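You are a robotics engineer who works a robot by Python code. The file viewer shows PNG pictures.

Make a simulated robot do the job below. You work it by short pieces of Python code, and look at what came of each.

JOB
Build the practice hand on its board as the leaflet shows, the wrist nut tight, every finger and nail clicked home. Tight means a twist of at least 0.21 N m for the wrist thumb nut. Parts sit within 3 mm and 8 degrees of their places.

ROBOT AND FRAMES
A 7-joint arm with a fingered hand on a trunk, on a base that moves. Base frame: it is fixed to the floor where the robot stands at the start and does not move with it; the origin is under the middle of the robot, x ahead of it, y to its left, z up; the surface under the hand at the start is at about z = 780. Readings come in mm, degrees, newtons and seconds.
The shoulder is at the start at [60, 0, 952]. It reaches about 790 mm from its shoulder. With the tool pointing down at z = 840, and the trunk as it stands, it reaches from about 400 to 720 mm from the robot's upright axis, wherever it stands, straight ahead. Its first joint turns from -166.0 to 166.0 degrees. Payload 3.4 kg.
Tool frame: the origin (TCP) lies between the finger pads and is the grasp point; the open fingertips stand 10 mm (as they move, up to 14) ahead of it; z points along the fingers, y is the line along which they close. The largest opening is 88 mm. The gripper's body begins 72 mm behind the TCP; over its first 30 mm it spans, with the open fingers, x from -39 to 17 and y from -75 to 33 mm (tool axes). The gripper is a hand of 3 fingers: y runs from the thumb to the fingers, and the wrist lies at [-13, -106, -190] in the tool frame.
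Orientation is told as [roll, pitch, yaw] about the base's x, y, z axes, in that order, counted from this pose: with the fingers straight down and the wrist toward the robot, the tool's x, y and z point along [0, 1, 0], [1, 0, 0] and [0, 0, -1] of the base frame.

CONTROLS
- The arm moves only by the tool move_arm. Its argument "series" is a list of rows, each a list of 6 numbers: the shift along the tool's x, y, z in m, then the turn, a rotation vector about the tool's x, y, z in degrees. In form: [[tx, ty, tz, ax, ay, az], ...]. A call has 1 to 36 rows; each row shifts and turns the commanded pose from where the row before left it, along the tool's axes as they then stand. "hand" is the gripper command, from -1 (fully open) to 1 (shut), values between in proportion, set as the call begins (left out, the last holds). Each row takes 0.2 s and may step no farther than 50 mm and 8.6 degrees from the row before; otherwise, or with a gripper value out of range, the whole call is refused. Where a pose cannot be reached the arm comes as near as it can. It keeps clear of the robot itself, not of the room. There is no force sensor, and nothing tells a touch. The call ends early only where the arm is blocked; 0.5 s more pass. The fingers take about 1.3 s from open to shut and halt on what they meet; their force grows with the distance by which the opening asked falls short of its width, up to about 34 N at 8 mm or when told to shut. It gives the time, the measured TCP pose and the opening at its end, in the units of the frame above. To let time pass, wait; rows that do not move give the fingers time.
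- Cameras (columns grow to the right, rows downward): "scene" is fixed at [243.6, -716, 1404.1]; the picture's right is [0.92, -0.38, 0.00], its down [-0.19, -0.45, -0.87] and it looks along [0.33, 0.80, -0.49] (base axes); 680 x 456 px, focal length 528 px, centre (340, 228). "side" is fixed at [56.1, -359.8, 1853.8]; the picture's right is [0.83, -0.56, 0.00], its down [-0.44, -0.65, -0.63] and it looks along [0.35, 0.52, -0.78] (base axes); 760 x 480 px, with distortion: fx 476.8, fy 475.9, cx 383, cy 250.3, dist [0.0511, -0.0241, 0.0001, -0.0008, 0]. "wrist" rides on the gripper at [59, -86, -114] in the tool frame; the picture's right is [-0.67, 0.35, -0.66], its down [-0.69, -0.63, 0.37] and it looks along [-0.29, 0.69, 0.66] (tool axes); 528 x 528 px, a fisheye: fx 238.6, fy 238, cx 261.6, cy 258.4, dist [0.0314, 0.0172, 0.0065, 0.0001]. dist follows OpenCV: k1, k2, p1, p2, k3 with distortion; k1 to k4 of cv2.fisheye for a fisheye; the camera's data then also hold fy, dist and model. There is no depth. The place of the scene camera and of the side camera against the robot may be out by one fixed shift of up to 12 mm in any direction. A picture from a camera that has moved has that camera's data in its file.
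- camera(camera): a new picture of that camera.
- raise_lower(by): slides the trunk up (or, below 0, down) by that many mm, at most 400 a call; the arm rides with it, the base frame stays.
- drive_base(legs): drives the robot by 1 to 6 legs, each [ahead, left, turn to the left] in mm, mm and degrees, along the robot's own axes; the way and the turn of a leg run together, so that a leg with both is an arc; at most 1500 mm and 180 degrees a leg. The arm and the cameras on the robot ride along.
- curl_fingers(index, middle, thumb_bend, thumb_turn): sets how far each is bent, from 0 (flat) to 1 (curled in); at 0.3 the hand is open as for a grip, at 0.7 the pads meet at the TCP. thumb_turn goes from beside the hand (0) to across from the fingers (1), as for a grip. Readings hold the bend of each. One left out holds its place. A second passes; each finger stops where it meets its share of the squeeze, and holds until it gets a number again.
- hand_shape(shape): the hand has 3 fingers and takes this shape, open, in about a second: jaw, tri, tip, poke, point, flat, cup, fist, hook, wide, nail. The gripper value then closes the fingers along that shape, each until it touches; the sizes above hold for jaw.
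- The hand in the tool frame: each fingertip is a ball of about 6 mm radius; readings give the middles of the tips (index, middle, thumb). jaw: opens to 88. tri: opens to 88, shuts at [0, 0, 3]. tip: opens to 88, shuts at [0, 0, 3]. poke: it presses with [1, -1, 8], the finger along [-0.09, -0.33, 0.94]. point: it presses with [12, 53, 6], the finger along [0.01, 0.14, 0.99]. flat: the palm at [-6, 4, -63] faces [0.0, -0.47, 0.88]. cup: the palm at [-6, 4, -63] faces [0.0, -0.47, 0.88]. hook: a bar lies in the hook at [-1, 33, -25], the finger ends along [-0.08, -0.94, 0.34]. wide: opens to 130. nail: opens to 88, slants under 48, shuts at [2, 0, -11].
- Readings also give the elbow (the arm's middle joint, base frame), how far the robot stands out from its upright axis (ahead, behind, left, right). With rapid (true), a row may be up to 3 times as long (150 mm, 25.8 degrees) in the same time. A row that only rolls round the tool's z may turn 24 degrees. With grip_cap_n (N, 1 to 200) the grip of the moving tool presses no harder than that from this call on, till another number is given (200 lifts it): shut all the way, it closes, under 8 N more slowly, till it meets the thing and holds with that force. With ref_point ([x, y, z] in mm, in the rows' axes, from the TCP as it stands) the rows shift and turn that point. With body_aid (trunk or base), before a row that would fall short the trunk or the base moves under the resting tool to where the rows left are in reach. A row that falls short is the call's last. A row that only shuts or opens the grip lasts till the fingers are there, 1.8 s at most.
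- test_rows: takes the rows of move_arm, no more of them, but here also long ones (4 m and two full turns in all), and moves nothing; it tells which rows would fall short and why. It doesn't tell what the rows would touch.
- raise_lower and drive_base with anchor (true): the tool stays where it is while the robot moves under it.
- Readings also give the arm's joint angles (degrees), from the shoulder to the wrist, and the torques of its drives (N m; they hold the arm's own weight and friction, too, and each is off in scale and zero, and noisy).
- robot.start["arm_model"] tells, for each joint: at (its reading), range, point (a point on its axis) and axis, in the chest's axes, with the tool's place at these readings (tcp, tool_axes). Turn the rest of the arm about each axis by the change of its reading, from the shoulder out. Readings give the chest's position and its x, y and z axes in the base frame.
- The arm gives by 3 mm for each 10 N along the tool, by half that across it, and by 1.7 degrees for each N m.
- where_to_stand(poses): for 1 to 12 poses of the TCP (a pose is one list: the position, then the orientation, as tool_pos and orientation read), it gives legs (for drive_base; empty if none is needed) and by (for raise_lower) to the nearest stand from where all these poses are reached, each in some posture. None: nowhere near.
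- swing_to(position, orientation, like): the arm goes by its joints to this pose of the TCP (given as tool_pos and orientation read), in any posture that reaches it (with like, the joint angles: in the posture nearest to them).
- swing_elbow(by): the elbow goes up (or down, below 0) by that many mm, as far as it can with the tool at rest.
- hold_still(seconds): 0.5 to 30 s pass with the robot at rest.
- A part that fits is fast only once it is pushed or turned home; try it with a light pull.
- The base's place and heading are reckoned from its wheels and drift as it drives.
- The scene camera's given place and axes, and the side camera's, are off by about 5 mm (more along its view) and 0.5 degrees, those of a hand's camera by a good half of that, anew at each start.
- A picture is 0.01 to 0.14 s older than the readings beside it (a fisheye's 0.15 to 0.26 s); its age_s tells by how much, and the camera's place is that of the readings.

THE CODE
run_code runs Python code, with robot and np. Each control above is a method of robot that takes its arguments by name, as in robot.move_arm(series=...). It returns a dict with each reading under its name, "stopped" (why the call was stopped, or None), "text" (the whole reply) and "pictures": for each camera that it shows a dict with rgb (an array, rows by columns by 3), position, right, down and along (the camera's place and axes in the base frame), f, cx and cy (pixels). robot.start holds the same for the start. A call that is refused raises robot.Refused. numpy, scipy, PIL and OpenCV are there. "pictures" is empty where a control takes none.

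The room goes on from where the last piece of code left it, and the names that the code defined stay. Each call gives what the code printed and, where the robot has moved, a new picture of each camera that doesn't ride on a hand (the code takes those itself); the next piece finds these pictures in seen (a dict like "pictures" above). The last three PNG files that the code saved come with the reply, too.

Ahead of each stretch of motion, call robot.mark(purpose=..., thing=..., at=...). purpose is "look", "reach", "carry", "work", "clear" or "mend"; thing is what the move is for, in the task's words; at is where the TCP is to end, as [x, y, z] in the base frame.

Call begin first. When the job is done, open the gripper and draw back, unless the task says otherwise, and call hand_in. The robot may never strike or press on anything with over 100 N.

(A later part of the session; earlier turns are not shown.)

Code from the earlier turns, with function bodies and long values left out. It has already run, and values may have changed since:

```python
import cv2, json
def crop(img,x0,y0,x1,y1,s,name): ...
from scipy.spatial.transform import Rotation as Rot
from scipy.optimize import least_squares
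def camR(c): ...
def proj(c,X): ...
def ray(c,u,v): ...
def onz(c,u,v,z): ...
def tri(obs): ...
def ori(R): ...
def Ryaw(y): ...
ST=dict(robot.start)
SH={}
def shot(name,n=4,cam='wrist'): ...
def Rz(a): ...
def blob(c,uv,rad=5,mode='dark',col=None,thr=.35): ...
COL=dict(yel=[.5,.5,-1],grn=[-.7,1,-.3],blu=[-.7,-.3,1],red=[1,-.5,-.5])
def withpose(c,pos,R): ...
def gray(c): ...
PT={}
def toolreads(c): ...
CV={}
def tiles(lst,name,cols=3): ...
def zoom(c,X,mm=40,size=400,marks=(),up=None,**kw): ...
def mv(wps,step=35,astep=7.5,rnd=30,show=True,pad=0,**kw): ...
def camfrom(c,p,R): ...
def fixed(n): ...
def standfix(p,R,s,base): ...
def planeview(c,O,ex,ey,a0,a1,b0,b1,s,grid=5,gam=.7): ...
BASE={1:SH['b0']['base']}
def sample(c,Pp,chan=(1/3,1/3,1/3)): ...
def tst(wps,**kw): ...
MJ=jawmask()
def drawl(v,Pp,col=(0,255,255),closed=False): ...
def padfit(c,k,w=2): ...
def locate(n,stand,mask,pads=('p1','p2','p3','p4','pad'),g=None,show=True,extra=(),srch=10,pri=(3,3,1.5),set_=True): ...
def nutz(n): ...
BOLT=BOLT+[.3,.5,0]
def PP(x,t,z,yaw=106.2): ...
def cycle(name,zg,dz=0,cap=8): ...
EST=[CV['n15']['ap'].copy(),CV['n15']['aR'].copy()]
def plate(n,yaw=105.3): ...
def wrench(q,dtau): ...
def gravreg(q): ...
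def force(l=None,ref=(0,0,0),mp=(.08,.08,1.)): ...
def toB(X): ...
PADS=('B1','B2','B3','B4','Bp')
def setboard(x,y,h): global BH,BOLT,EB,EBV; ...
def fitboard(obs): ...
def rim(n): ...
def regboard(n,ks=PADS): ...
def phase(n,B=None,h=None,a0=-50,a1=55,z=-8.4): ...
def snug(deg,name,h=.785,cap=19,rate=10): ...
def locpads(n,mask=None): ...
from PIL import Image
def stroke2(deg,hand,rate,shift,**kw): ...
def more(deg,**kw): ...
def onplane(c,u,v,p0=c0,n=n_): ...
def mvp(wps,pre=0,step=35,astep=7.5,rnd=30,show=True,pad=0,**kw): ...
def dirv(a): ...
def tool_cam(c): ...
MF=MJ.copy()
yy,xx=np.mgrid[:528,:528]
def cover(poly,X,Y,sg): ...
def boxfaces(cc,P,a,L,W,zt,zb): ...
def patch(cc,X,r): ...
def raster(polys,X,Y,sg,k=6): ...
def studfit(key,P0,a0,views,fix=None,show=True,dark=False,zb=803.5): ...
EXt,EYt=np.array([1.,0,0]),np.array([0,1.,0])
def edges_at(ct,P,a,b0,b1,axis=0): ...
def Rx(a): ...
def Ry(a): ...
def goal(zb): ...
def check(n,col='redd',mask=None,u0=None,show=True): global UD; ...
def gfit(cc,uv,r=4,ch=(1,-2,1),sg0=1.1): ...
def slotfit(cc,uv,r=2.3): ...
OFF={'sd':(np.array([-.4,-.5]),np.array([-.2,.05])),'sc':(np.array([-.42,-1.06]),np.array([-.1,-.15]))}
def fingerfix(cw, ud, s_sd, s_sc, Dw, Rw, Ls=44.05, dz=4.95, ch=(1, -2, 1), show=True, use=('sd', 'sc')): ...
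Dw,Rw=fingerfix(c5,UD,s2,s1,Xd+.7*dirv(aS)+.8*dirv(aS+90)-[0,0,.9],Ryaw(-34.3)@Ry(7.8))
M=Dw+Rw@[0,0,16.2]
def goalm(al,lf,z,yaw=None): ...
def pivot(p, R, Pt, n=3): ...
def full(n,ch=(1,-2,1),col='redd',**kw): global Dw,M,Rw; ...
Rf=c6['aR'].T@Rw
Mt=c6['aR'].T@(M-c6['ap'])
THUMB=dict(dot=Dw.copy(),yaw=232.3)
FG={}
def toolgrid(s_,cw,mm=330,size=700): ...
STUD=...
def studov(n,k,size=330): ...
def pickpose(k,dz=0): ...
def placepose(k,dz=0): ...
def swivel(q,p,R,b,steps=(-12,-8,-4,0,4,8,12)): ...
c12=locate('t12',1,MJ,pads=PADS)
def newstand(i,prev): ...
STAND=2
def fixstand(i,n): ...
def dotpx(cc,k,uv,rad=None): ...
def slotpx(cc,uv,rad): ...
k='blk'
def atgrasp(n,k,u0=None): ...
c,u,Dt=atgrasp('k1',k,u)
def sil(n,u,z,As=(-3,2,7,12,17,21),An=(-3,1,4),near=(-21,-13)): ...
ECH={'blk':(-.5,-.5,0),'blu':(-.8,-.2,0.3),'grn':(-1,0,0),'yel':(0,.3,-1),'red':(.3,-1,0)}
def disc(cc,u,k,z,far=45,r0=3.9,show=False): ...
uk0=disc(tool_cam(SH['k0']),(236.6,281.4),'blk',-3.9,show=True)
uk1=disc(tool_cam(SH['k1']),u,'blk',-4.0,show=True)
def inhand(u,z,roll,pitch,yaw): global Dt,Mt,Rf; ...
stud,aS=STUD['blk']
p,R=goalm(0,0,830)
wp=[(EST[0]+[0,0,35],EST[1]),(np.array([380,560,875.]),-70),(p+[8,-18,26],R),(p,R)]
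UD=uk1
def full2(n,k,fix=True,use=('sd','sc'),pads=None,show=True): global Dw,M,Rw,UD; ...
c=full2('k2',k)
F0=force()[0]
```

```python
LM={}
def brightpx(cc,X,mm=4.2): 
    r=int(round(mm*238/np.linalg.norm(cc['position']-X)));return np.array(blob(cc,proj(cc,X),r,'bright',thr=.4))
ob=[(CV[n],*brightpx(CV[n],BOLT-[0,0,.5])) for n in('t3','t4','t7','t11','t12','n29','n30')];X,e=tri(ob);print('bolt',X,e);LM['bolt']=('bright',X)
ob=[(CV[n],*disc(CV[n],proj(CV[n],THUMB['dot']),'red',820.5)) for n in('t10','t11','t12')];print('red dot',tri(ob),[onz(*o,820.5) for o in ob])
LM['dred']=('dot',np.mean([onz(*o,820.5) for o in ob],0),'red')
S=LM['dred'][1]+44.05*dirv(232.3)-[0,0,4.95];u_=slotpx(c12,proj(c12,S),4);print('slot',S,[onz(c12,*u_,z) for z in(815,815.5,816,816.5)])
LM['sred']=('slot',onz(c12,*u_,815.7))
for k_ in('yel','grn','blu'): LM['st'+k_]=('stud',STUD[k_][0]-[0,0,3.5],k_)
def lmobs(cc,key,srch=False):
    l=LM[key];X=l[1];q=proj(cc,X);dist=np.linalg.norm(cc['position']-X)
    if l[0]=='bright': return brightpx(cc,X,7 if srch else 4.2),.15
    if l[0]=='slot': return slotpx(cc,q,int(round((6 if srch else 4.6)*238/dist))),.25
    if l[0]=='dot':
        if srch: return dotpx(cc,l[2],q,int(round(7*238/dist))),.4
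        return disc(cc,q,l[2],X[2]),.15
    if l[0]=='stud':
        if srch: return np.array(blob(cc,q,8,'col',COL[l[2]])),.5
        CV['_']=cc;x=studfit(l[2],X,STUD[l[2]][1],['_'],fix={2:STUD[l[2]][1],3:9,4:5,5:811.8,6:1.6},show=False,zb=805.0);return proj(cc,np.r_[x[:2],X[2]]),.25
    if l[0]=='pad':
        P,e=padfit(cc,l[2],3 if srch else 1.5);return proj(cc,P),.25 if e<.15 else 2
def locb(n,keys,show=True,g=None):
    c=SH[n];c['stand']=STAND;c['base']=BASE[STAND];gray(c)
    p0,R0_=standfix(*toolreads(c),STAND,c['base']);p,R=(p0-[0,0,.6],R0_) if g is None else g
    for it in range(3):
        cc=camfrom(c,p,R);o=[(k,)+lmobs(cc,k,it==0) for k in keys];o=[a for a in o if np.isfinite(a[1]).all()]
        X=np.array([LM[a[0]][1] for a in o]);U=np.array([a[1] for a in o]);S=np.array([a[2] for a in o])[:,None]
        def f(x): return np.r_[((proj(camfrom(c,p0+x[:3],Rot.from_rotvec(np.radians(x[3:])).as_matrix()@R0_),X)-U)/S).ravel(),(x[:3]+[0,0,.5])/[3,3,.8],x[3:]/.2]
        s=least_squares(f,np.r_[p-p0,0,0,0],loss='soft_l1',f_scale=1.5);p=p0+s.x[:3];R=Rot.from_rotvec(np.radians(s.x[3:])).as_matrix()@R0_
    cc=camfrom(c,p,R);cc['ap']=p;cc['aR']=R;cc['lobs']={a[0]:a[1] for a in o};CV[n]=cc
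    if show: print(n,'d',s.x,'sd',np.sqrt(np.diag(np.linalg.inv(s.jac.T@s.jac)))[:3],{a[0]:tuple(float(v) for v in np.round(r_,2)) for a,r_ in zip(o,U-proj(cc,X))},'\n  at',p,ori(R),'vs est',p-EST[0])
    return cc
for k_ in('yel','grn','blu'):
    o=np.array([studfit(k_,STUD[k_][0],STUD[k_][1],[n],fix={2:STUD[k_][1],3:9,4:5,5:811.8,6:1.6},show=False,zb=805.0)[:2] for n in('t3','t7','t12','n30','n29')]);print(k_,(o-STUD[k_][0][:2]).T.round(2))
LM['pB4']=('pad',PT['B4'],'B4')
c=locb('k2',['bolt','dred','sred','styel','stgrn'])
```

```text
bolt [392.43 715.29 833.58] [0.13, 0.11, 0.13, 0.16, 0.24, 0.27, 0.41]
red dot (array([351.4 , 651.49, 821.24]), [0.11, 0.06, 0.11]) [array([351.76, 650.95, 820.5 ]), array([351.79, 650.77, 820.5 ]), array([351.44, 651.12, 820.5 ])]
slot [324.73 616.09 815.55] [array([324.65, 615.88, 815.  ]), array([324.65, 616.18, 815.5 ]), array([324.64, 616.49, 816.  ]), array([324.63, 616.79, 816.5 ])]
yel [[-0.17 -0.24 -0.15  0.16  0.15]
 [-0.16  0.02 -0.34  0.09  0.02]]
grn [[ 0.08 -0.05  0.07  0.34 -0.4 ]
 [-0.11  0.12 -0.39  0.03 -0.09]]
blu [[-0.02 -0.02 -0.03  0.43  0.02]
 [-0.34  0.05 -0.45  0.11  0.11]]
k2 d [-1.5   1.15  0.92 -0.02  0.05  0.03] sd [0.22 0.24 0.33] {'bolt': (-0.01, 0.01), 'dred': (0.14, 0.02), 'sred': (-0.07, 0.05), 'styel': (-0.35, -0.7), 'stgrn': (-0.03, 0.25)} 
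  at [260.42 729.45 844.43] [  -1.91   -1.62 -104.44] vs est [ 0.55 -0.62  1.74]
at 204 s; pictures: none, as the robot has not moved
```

```python
def studov(n,k,size=330):
    P,a=STUD[k];v=zoom(CV[n],P-[0,0,4],24,size,sharp=1,gam=.6)
    q=[P+i*4.5*dirv(a)+j*2.5*dirv(a+90) for i,j in((1,1),(-1,1),(-1,-1),(1,-1))]
    drawl(v,[p-[0,0,1.2] for p in q],closed=True);drawl(v,[p-[0,0,7.4] for p in q],(255,0,255),True);return v['im']
tiles([studov('k2',k_,400) for k_ in('blk','blu','grn','yel')],'/tmp/a.png',4)
def fpose(cc,u):
    o,d=ray(tool_cam(SH['k1']),*u);D_=o+d*(Dt[2]-o[2])/d[2];Rw=cc['aR']@Rf;Dw=cc['ap']+cc['aR']@D_;M=Dw+Rw@[1.1,0,16.2]
    print('dot px',np.round(u,2),'tool',D_,'mouth al %.2f lf %.2f z %.2f'%((M-stud)@dirv(aS),(M-stud)@dirv(aS+90),M[2]),'dF',(force()[0]-F0)[:3],'w',ST['width']);return Dw,Rw,M
Dw,Rw,M=fpose(c,UD)
def fixv(name):
    s_=dict(fixed(name));o=OFF[name[:2]][1];s_['cx']+=o[0];s_['cy']+=o[1];return s_
def sideov(n,k,Dw,Rw,size=750):
    L=FG[k]['L'];ims=[]
    for nm in('sc','sd'):
        v=zoom(fixv(nm+n),Dw+Rw@[-L/2,0,12],110,size,sharp=.7,gam=.8,marks=[Dw,Dw+Rw@[-L,0,4.95]]+[STUD[j][0]-[0,0,3] for j in STUD]+[PT[j] for j in('B1','B2','B3','B4')])
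        drawl(v,[Dw+Rw@np.array(a,float) for a in((9,0,.3),(-L+12,0,2),(-L+9,0,4.7),(-L-11,0,5),(-L-11,0,14),(9,0,16.2))],(255,255,0),True);ims.append(v['im'])
    return ims
tiles(sideov('k2',k,Dw,Rw),'/tmp/b.png',2)
```

```text
dot px [235.47 281.67] tool [15.51  0.73 -4.  ] mouth al -1.02 lf 0.31 z 831.73 dF [0. 0. 0.] w 15.1
at 204 s; pictures: a.png, b.png
```

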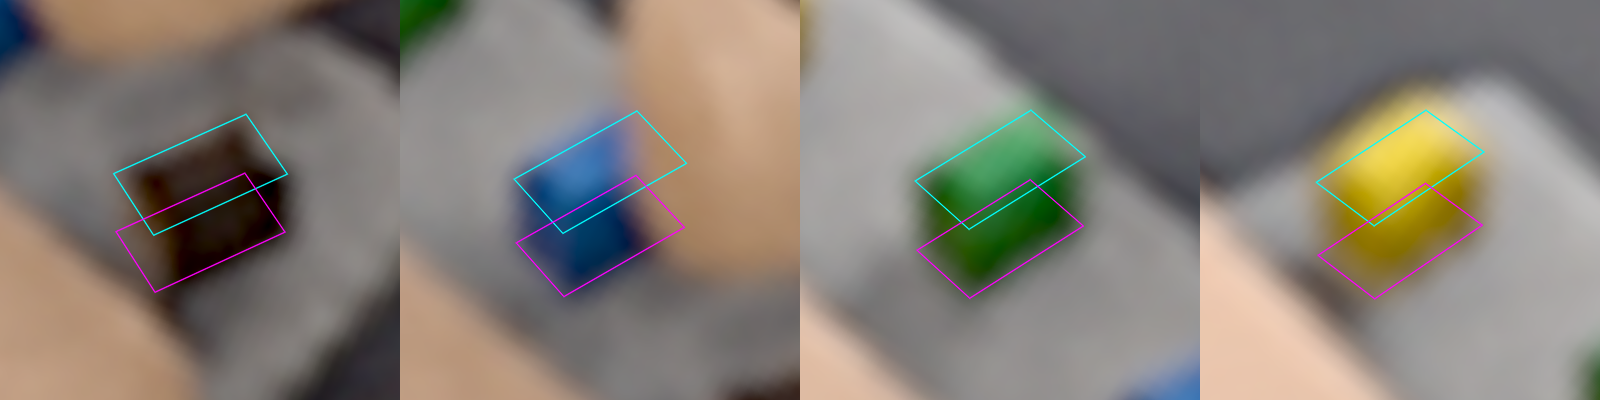

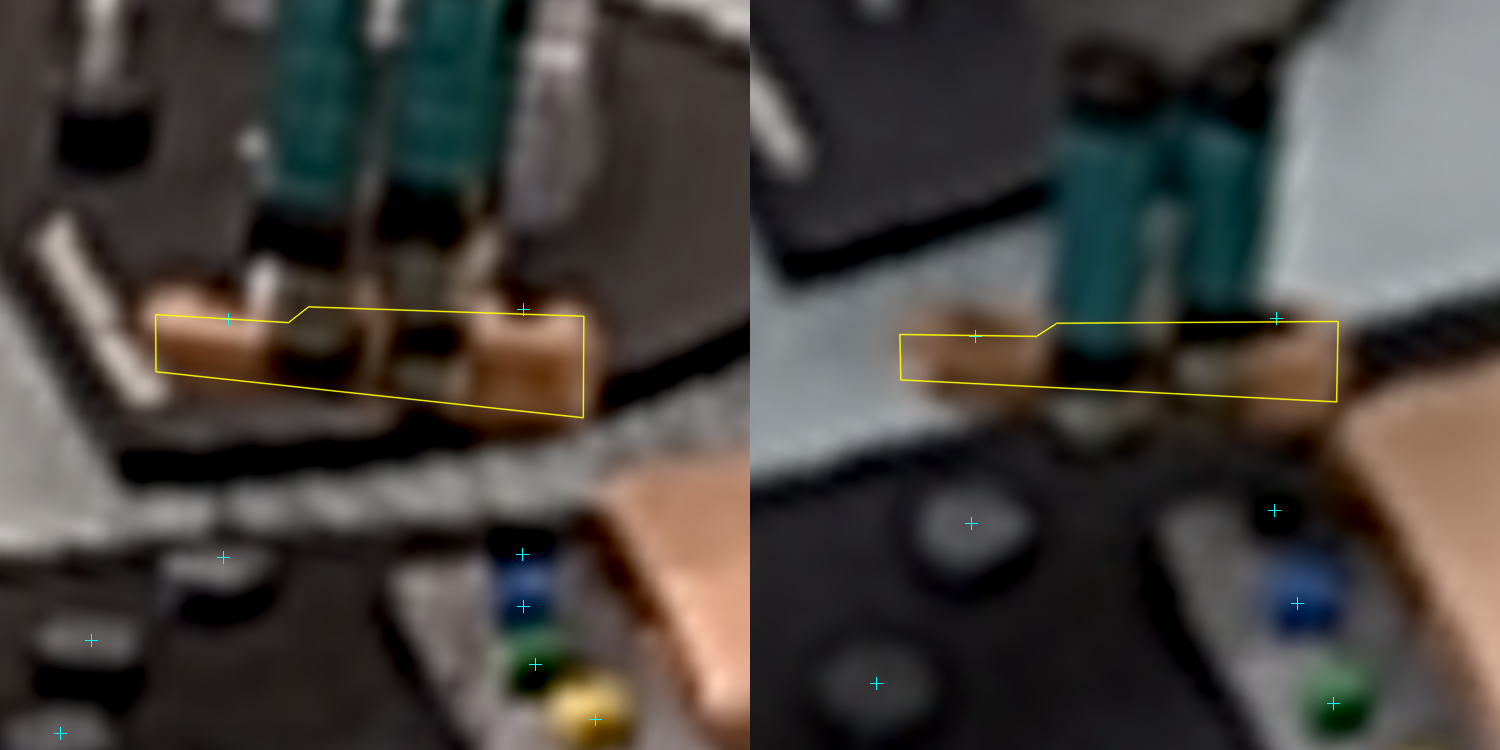

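```python
def rebase(cc): EST[0]=cc['ap'].copy();EST[1]=cc['aR'].copy()
def newM(u):
    global Mt,Dt
    o,d=ray(tool_cam(SH['k1']),*u);Dt=o+d*(Dt[2]-o[2])/d[2];Mt=Dt+Rf@[1.1,0,16.2]
rebase(c);newM(UD)
p,R=goalm(.3,0,809.3);p1,_=goalm(.3,0,817)
wp=[(p1,R),(p,R)];tst(wp,step=6,rnd=3)
robot.mark(purpose='work',thing='little finger (black dot)',at=[float(v) for v in p])
mv(wp,step=6,rnd=3)
def look(n,k,keys,show=True):
    global UD,Dw,Rw,M
    shot(n,8);cc=locb(n,keys);UD=disc(tool_cam(SH[n]),UD,k,Dt[2]);Dw,Rw,M=fpose(cc,UD)
    shot('sc'+n,8,'scene');shot('sd'+n,8,'side')
    if show: tiles(sideov(n,k,Dw,Rw,500)+[zoom(cc,Dw+Rw@[-10,0,12],90,500,gam=.8)['im']],'/tmp/a.png',3)
    return cc
c=look('k3',k,['bolt','dred','sred','styel'])
```

```text
5 every row is in reach
fingertips at the last pose, as now bent (base frame): [[259.0, 715.0, 818.0], [245.0, 717.0, 818.0], [260.0, 739.0, 819.0]]
t 205.8 pos [257.7, 729.0, 821.7] ori [-1.9, -1.6, -104.3] w 15.0 stop None 
  q [-31.4, 34.4, 17.3, 90.1, -16.7, 95.5, 169.9] base [-19.6, 444.8, 12.9] trunk [-425.0, 165.0]
k3 d [-1.88  2.65  0.32  0.02 -0.08 -0.06] sd [0.23 0.28 0.38] {'bolt': (-0.06, -0.0), 'dred': (0.28, 0.18), 'sred': (-0.14, -0.12), 'styel': (-0.22, -0.44)} 
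  at [259.02 731.48 821.79] [  -1.8    -1.52 -104.42] vs est [-0.17  1.47 -0.22]
dot px [236.86 280.84] tool [14.99  1.98 -4.  ] mouth al 1.31 lf -0.18 z 809.17 dF [ 0.21  1.52 -0.24] w 15.0
at 206 s; pictures: scene, side, a.png
```

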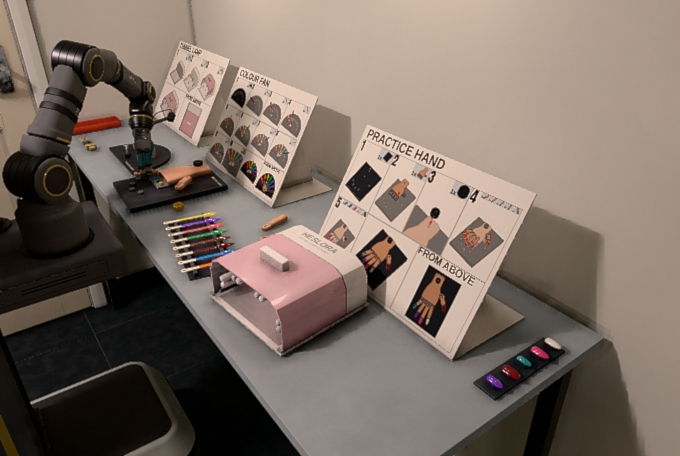

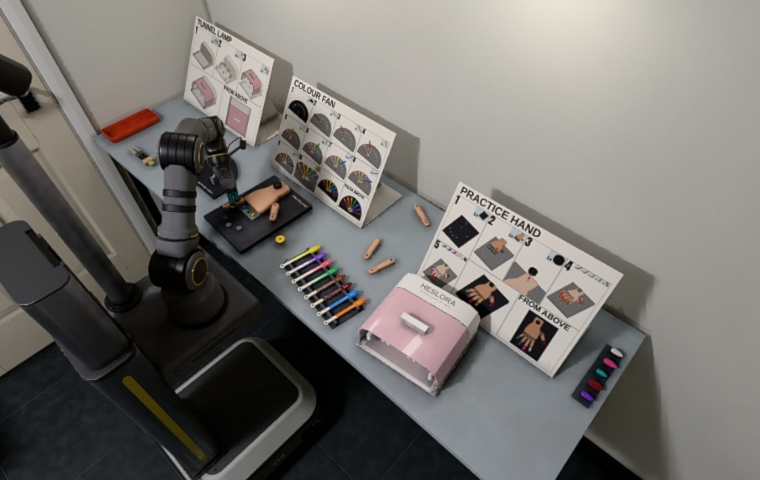

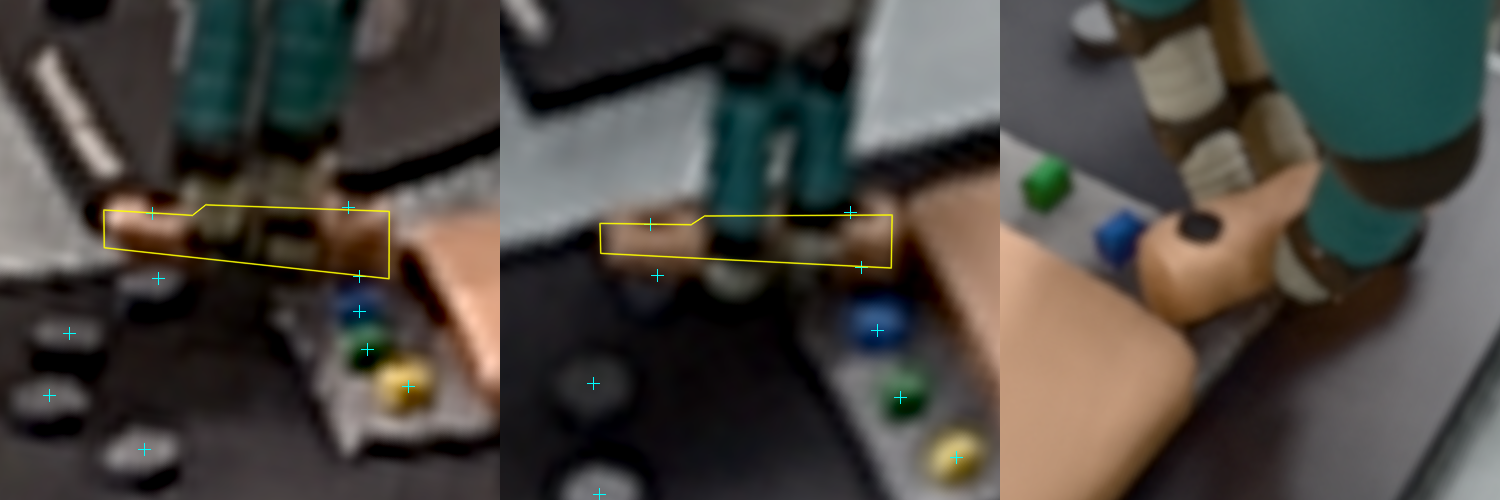

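```python
p=EST[0]+1.3*dirv(aS+90)+.2*dirv(aS)
mv([(p+[0,0,-2],EST[1]),(p+[0,0,-7.5],EST[1])],step=2.5,rnd=1)
c=look('k4',k,['bolt','dred','sred','styel'])
```

```text
t 207.1 pos [256.8, 728.0, 816.1] ori [-1.8, -1.5, -104.3] w 15.5 stop None 
  q [-31.4, 34.6, 17.1, 90.9, -16.8, 94.5, 170.0] base [-19.6, 444.8, 12.9] trunk [-425.0, 165.0]
k4 d [-1.26  3.16 -0.63  0.1  -0.06 -0.06] sd [0.22 0.28 0.34] {'bolt': (-0.09, -0.0), 'dred': (0.44, 0.14), 'sred': (-0.19, -0.09), 'styel': (-0.13, -0.48)} 
  at [258.75 730.55 816.12] [  -1.81   -1.36 -104.35] vs est [0.03 1.77 1.61]
dot px [236.5 280.8] tool [15.22  1.81 -4.  ] mouth al 1.14 lf 0.57 z 803.48 dF [-2.87 -0.96 -6.59] w 15.5
at 207 s; pictures: scene, side, a.png
```

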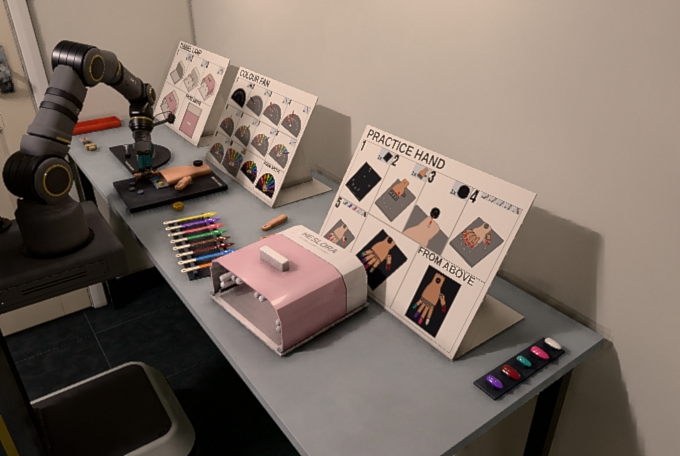

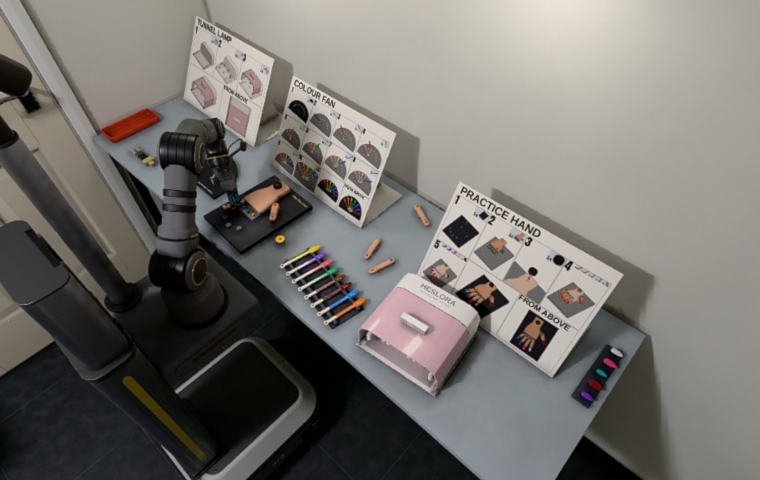

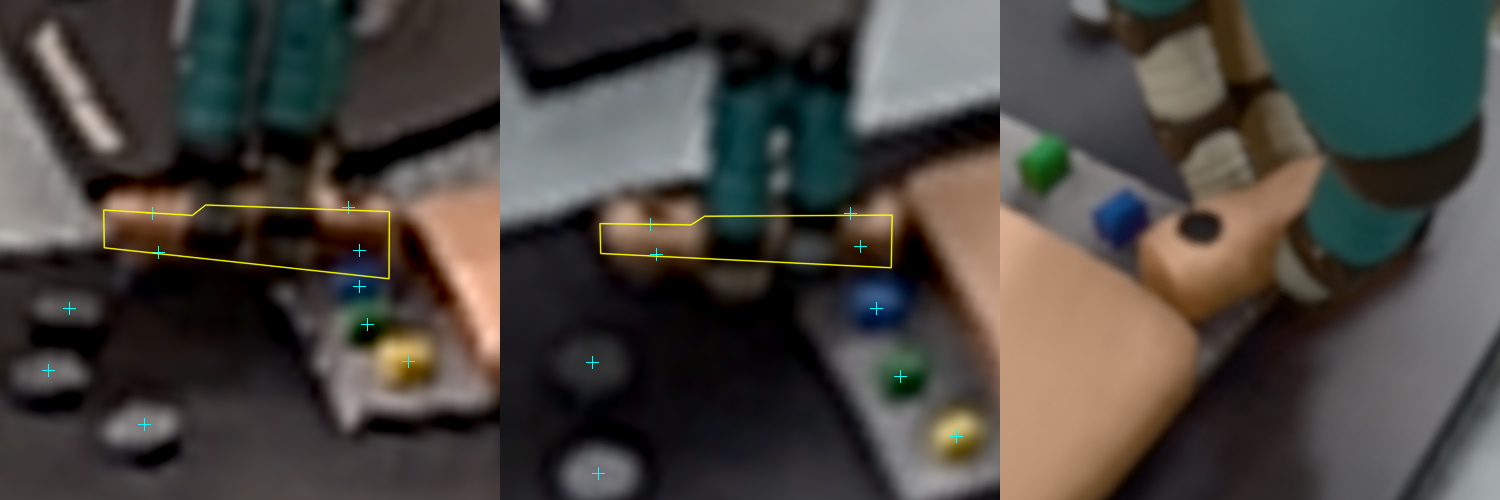

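```python
p=EST[0]-.8*dirv(aS)
mv([(p+[0,0,-3.5],EST[1])],step=2,hand=.94,grip_cap_n=16);print(force()[0][:3]-F0[:3])
mv([(np.r_[p[:2],819.3],EST[1])],step=4)
c=look('k5',k,['bolt','dred','sred','styel'])
```

```text
t 208.0 pos [257.0, 727.0, 814.4] ori [-1.7, -1.4, -104.3] w 14.6 stop None 
  q [-31.4, 34.7, 17.0, 90.8, -16.8, 94.3, 170.0] base [-19.6, 444.8, 12.9] trunk [-425.0, 165.0]
[ -1.76  -2.66 -12.48]
t 209.2 pos [258.1, 726.4, 816.8] ori [-1.8, -1.5, -104.3] w 14.1 stop None 
  q [-31.4, 34.5, 17.0, 90.8, -16.7, 94.7, 169.8] base [-19.6, 444.8, 12.9] trunk [-425.0, 165.0]
k5 d [-1.56  3.89 -0.66  0.13 -0.04 -0.05] sd [0.22 0.27 0.35] {'bolt': (-0.08, 0.0), 'dred': (0.38, 0.14), 'sred': (-0.14, -0.1), 'styel': (-0.17, -0.42)} 
  at [259.08 730.49 816.49] [  -1.83   -1.38 -104.39] vs est [-0.43  1.88 -2.81]
dot px [236.23 281.61] tool [15.09  1.18 -4.  ] mouth al 0.93 lf -0.06 z 803.83 dF [-0.21 -1.4   0.27] w 14.1
at 209 s; pictures: scene, side, a.png
```

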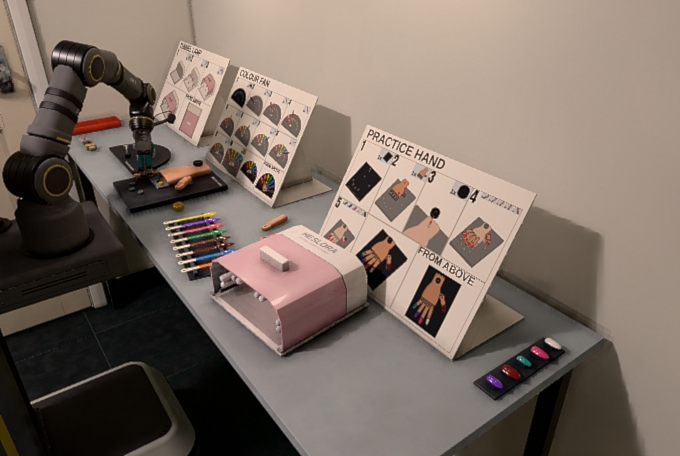

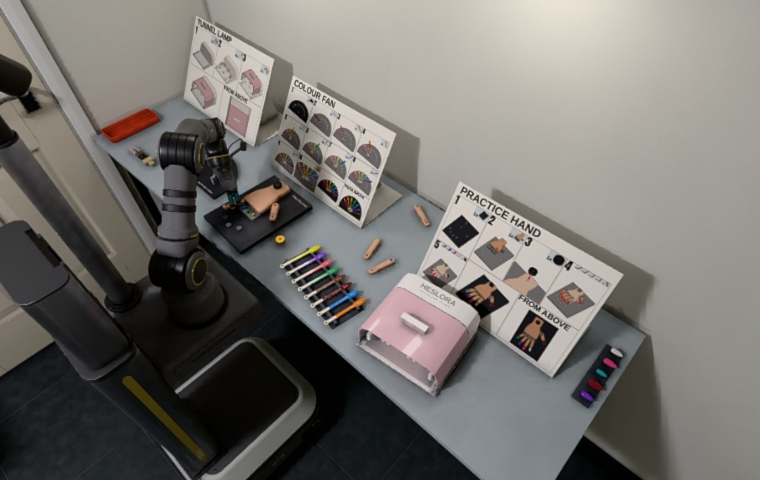

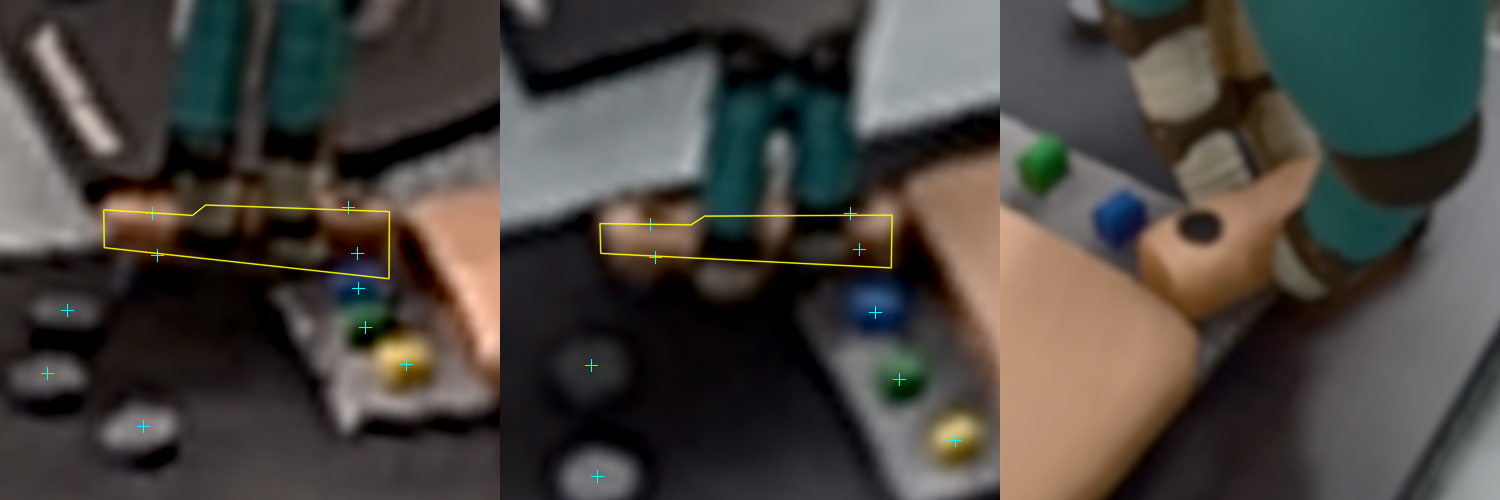

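```python
mv([(EST[0]+[0,0,2.5],EST[1])],step=4)
c=look('k6',k,['bolt','dred','sred','styel'])
```

```text
t 209.7 pos [257.3, 727.2, 818.4] ori [-2.0, -1.6, -104.3] w 13.6 stop None 
  q [-31.4, 34.4, 17.0, 90.8, -16.6, 94.8, 169.7] base [-19.6, 444.8, 12.9] trunk [-425.0, 165.0]
k6 d [-1.4   3.5  -1.19  0.18 -0.06 -0.04] sd [0.22 0.28 0.36] {'bolt': (-0.09, -0.0), 'dred': (0.28, 0.14), 'sred': (-0.09, -0.07), 'styel': (-0.09, -0.57)} 
  at [259.09 730.42 817.26] [  -1.96   -1.4  -104.38] vs est [-0.42  1.81 -4.54]
dot px [235.76 281.88] tool [15.27  0.77 -4.  ] mouth al 0.74 lf -0.40 z 804.56 dF [ 0.42 -1.54  3.53] w 13.6
at 210 s; pictures: scene, side, a.png
```

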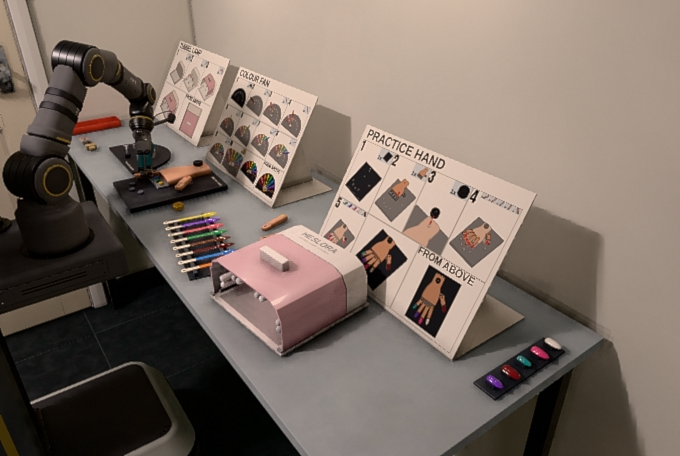

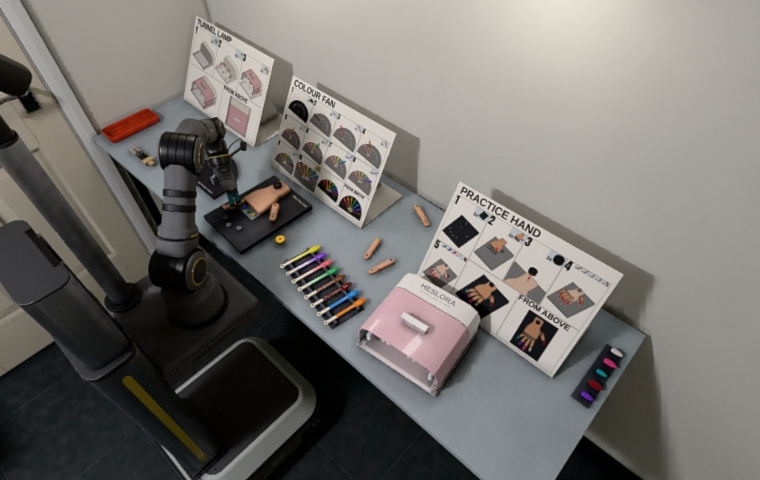

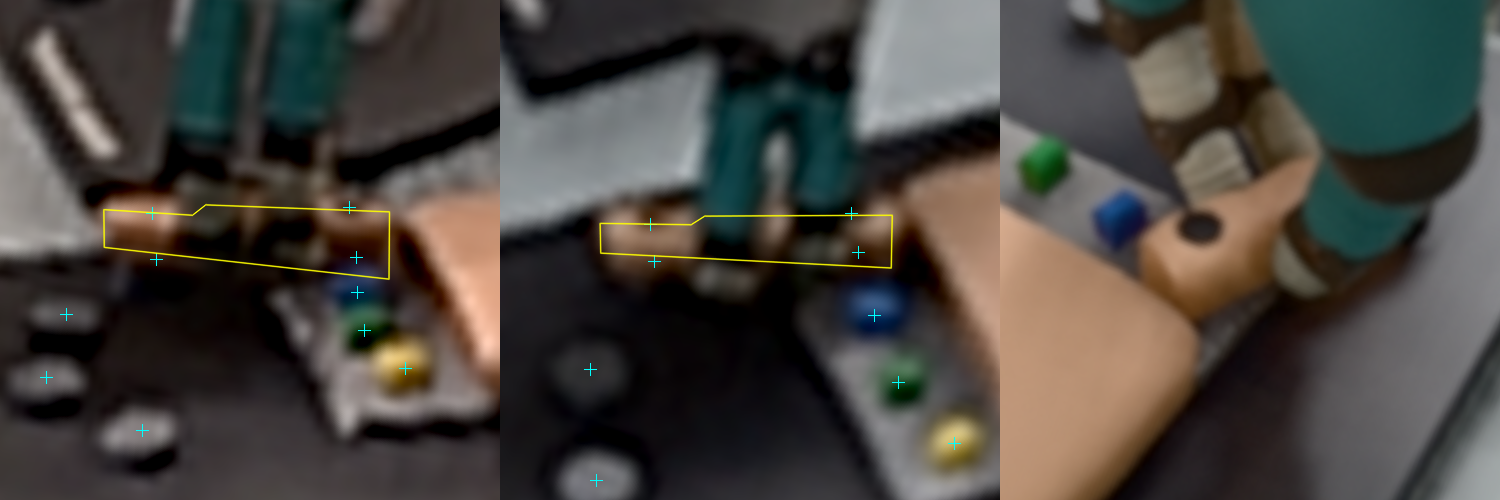

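```python
for n in('k3','k4','k5','k6'):print(n,onz(CV[n],*disc(tool_cam(SH[n]),(236,281.3),'blk',-4),820.3))
robot.mark(purpose='clear',thing='little finger (black dot)',at=[258,727,850])
mvp([(EST[0]+[0,0,32],EST[1])],pre=2,step=22,hand=.55,grip_cap_n=10)
shot('k7',8);c=locb('k7',['bolt','dred','sred','styel','stgrn']);rebase(c)
Image.fromarray(c['rgb']).resize((1056,1056),Image.BICUBIC).save('/tmp/a.png')
k='blu';p,R=pickpose(k);print(p)
wp=[(np.array([330,620,880.]),-98),(p+[-12,40,70],R),(p+[0,0,25],R),(p,R)];tst(wp,step=38,rnd=14)
```

```text
k3 [270.07 722.31 820.3 ]
k4 [273.56 725.52 820.3 ]
k5 [273.7  725.84 820.3 ]
k6 [273.56 725.62 820.3 ]
t 212.1 pos [257.2, 727.0, 852.9] ori [-1.9, -1.5, -104.3] w 28.7 stop None 
  q [-31.4, 30.9, 17.0, 89.1, -15.8, 99.5, 168.4] base [-19.6, 444.8, 12.9] trunk [-425.0, 165.0]
k7 d [-1.12  3.47 -0.67  0.2   0.   -0.08] sd [0.24 0.25 0.33] {'bolt': (-0.04, 0.01), 'dred': (0.15, 0.11), 'sred': (-0.05, -0.26), 'styel': (-0.08, -0.72), 'stgrn': (-0.08, 0.19)} 
  at [258.83 729.87 851.96] [  -1.97   -1.32 -104.37] vs est [-0.68  1.26 -1.84]
[489.65 302.57 792.3 ]
16 every row is in reach
fingertips at the last pose, as now bent (base frame): [[492.0, 278.0, 790.0], [478.0, 279.0, 790.0], [489.0, 320.0, 791.0]]
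at 212 s; pictures: scene, side, a.png
```

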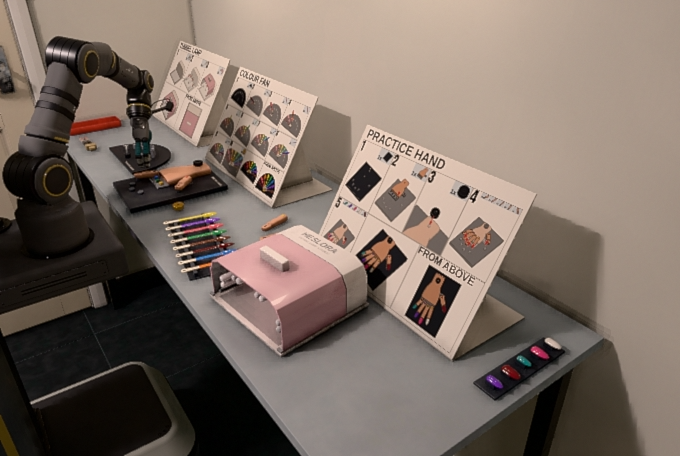

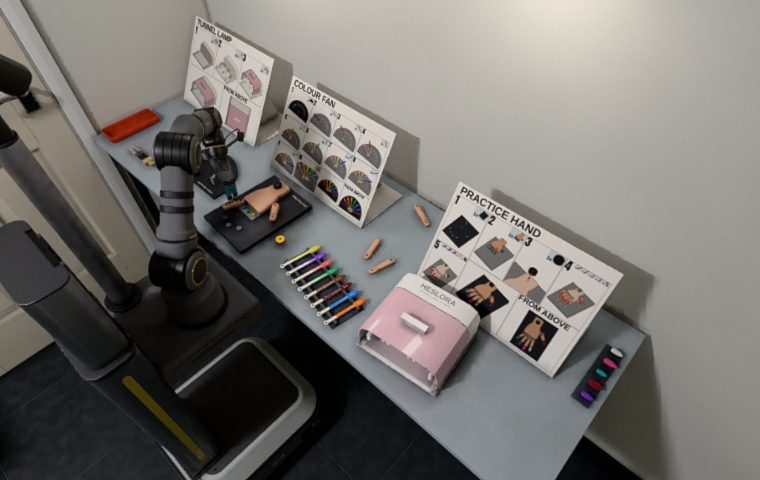

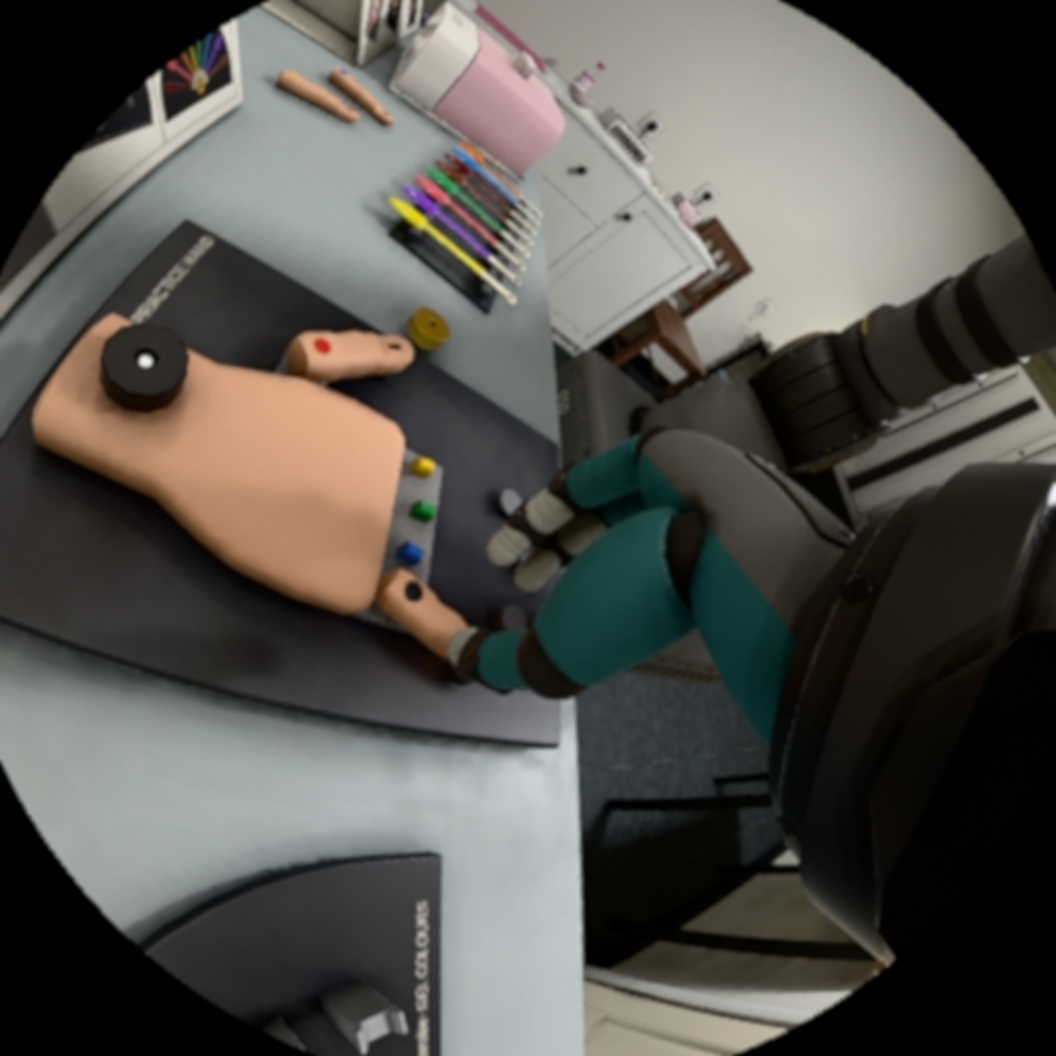

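```python
p=p+[0,1.5,2]
wp=[(np.array([330,620,880.]),-98),(p+[-12,40,70],R),(p+[0,0,25],R),(p,R)]
robot.mark(purpose='reach',thing='ring finger (blue dot)',at=[float(v) for v in p])
mv(wp,step=38,rnd=14,hand=.42)
def atgrasp2(n,k,zd=796.3,u0=None):
    shot(n,8);c=SH[n];p0,R0_=standfix(*toolreads(c),STAND,BASE[STAND])
    try: cc=locate(n,STAND,MJ,pads=(),set_=False,pri=(3,3,1))
    except Exception as e: cc=camfrom(c,p0,R0_);cc['ap']=p0;cc['aR']=R0_;CV[n]=cc
    u=dotpx(cc,k,proj(cc,FG[k]['D']) if u0 is None else u0,10);u=disc(cc,u,k,zd,show=True)
    D=onz(cc,*u,zd);Dt=cc['aR'].T@(D-cc['ap']);print('dot px',u,'world',D,'moved',D-FG[k]['D'],'in tool',Dt,'F',force()[0][:3],ST['fingertips'],'z reads',c['tp'][2],toolreads(c)[0][2])
    crop(cc['rgb'],110,150,340,380,4,'/tmp/a.png');return cc,u,Dt
c,u,Dt=atgrasp2('r0',k)
```

```text
t 215.8 pos [489.8, 299.7, 795.3] ori [0.0, -0.1, -92.7] w 36.5 stop None 
  q [13.8, 35.6, -7.2, 91.6, -40.1, 57.4, 109.5] base [-19.6, 444.8, 12.9] trunk [-425.0, 165.0]
r0 n 2 [] med 0.09 d [-1.16  0.99  0.12 -0.2  -0.04  0.26] sd [0.71 2.09 0.74] 
  at [491.55 300.91 796.08] [  0.08  -0.31 -92.45] vs est [ 1.9  -3.16  1.78]
disc r 3.77 rms 0.08 [533.74 299.22 796.3 ]
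dot px [201.   255.65] world [533.74 299.22 796.3 ] moved [ 0.14 -1.22  0.1 ] in tool [42.21 -0.11 -0.16] F [ 0.21 -0.4   0.04] [[4.9, 24.5, 4.2], [-9.5, 25.0, 3.8], [0.6, -25.6, 1.5]] z reads 795.3 795.9639736695724
at 216 s; pictures: scene, side, a.png
```

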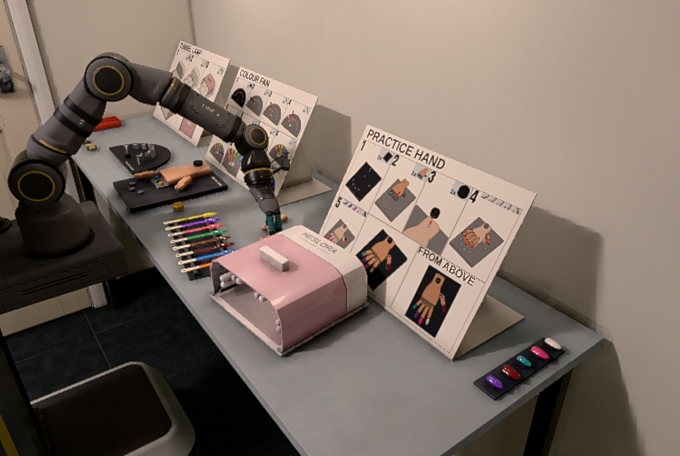

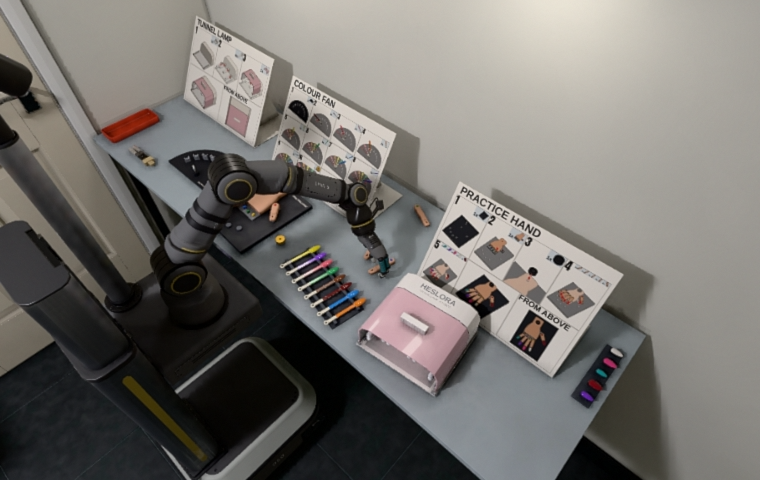

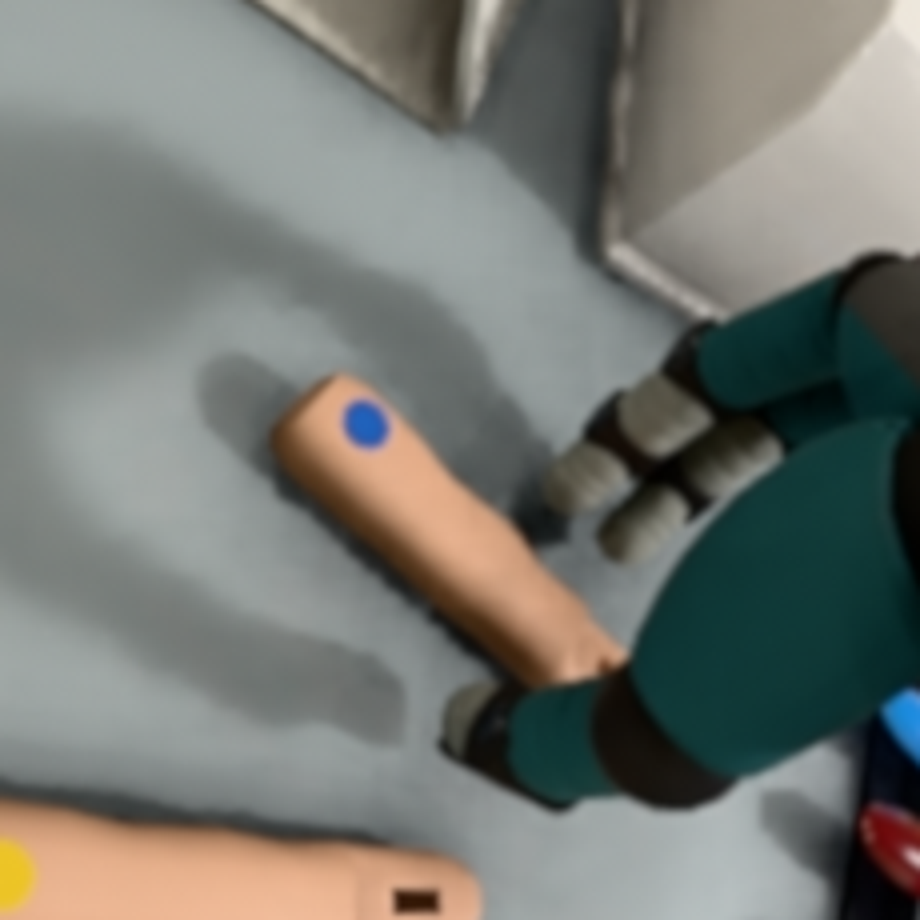

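```python
r=mvp([(EST[0]+EST[1]@[-1.5,-1.3,3.5],EST[1])],step=3,pad=4,hand=.9,grip_cap_n=11)
c,u1,Dt=atgrasp2('r1',k)
def sil(n,u,z,As=(-3,4,10,16,22,28,34),An=(-3,3,9,15,21,27),near=(-21,-13),far=(3.9,10)):
    ct=tool_cam(SH[n]);o,d=ray(ct,*u);P=o+d*(z-o[2])/d[2]
    F_=[edges_at(ct,P,a,*far) for a in As];N_=[edges_at(ct,P,a,*near) for a in An]
    print(n,P,'far',F_,'near',N_,'end',[edges_at(ct,P,a,-15,-7,1) for a in(-12,-8,-4)])
    return planeview(ct,P,-EXt,EYt,-18,66,-22,12,11,grid=2)
tiles([sil('r0',u,-1.1),sil('r1',u1,-4.5)],'/tmp/b.png',1)
def relz(a,b,pts):
    # camera shift between two views from common table-level points (orientation from the readings)
    ca,cb=CV[a],CV[b];X=[onz(ca,*ua,z) for ua,ub,z in pts]
    s=least_squares(lambda x:np.concatenate([proj(withpose(ca,ca['position']+x,camR(ca)),P)-np.array(p[1]) for P,p in zip(X,pts)]),[0,0,0.]);return ca['aR'].T@s.x,s.fun
pts=[]
for n in('r0','r1'):
    cc=CV[n];pts.append([disc(cc,dotpx(cc,'yel',proj(cc,FG['yel']['D']),12),'yel',796.3),slotpx(cc,proj(cc,FG['yel']['S']),9)])
    print(n,onz(cc,*pts[-1][0],796.3),onz(cc,*pts[-1][1],791.3))
print(relz('r0','r1',[(pts[0][0],pts[1][0],796.3),(pts[0][1],pts[1][1],791.3)]))
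```

```text
t 217.3 pos [487.5, 300.7, 792.8] ori [0.0, -0.2, -92.8] w 12.2 stop None 
  q [13.6, 35.7, -7.3, 92.1, -40.3, 56.9, 110.1] base [-19.6, 444.8, 12.9] trunk [-425.0, 165.0]
r1 n 3 [] med 0.23 d [-0.88  1.43 -0.75 -0.4   0.08  0.28] sd [0.78 2.44 0.83] 
  at [489.57 301.91 792.35] [  0.02  -0.65 -92.52] vs est [ 1.35 -3.53  1.55]
disc r 3.74 rms 0.06 [532.69 301.29 796.3 ]
dot px [201.97 253.44] world [532.69 301.29 796.3 ] moved [-0.91  0.85  0.1 ] in tool [43.11 -1.23 -3.95] F [-0.3   0.32 -2.4 ] [[4.8, 9.9, 3.9], [-9.3, 10.2, 2.8], [-0.2, -13.6, 2.3]] z reads 792.8 793.0981937042857
r0 [42.34 -0.81 -1.1 ] far [6.05, 5.97, 5.25, 4.74, 4.99, 5.37, 4.87] near [-15.74, -15.67, -15.44, -15.26, -15.43, -15.6] end [-9.89, -10.14, -9.88]
r1 [43.18 -1.64 -4.5 ] far [5.79, 5.68, 5.01, 4.65, 4.94, 5.61, 4.77] near [-16.35, -16.27, -15.93, -15.65, -15.71, -15.65] end [-9.94, -10.06, -9.93]
r0 [539.77 381.05 796.3 ] [488.94 354.3  791.3 ]
r1 [539.52 381.39 796.3 ] [488.55 354.48 791.3 ]
(array([-1.71, -0.61,  4.36]), array([ 0.01, -0.1 , -0.  ,  0.13]))
at 217 s; pictures: scene, side, a.png, b.png
```

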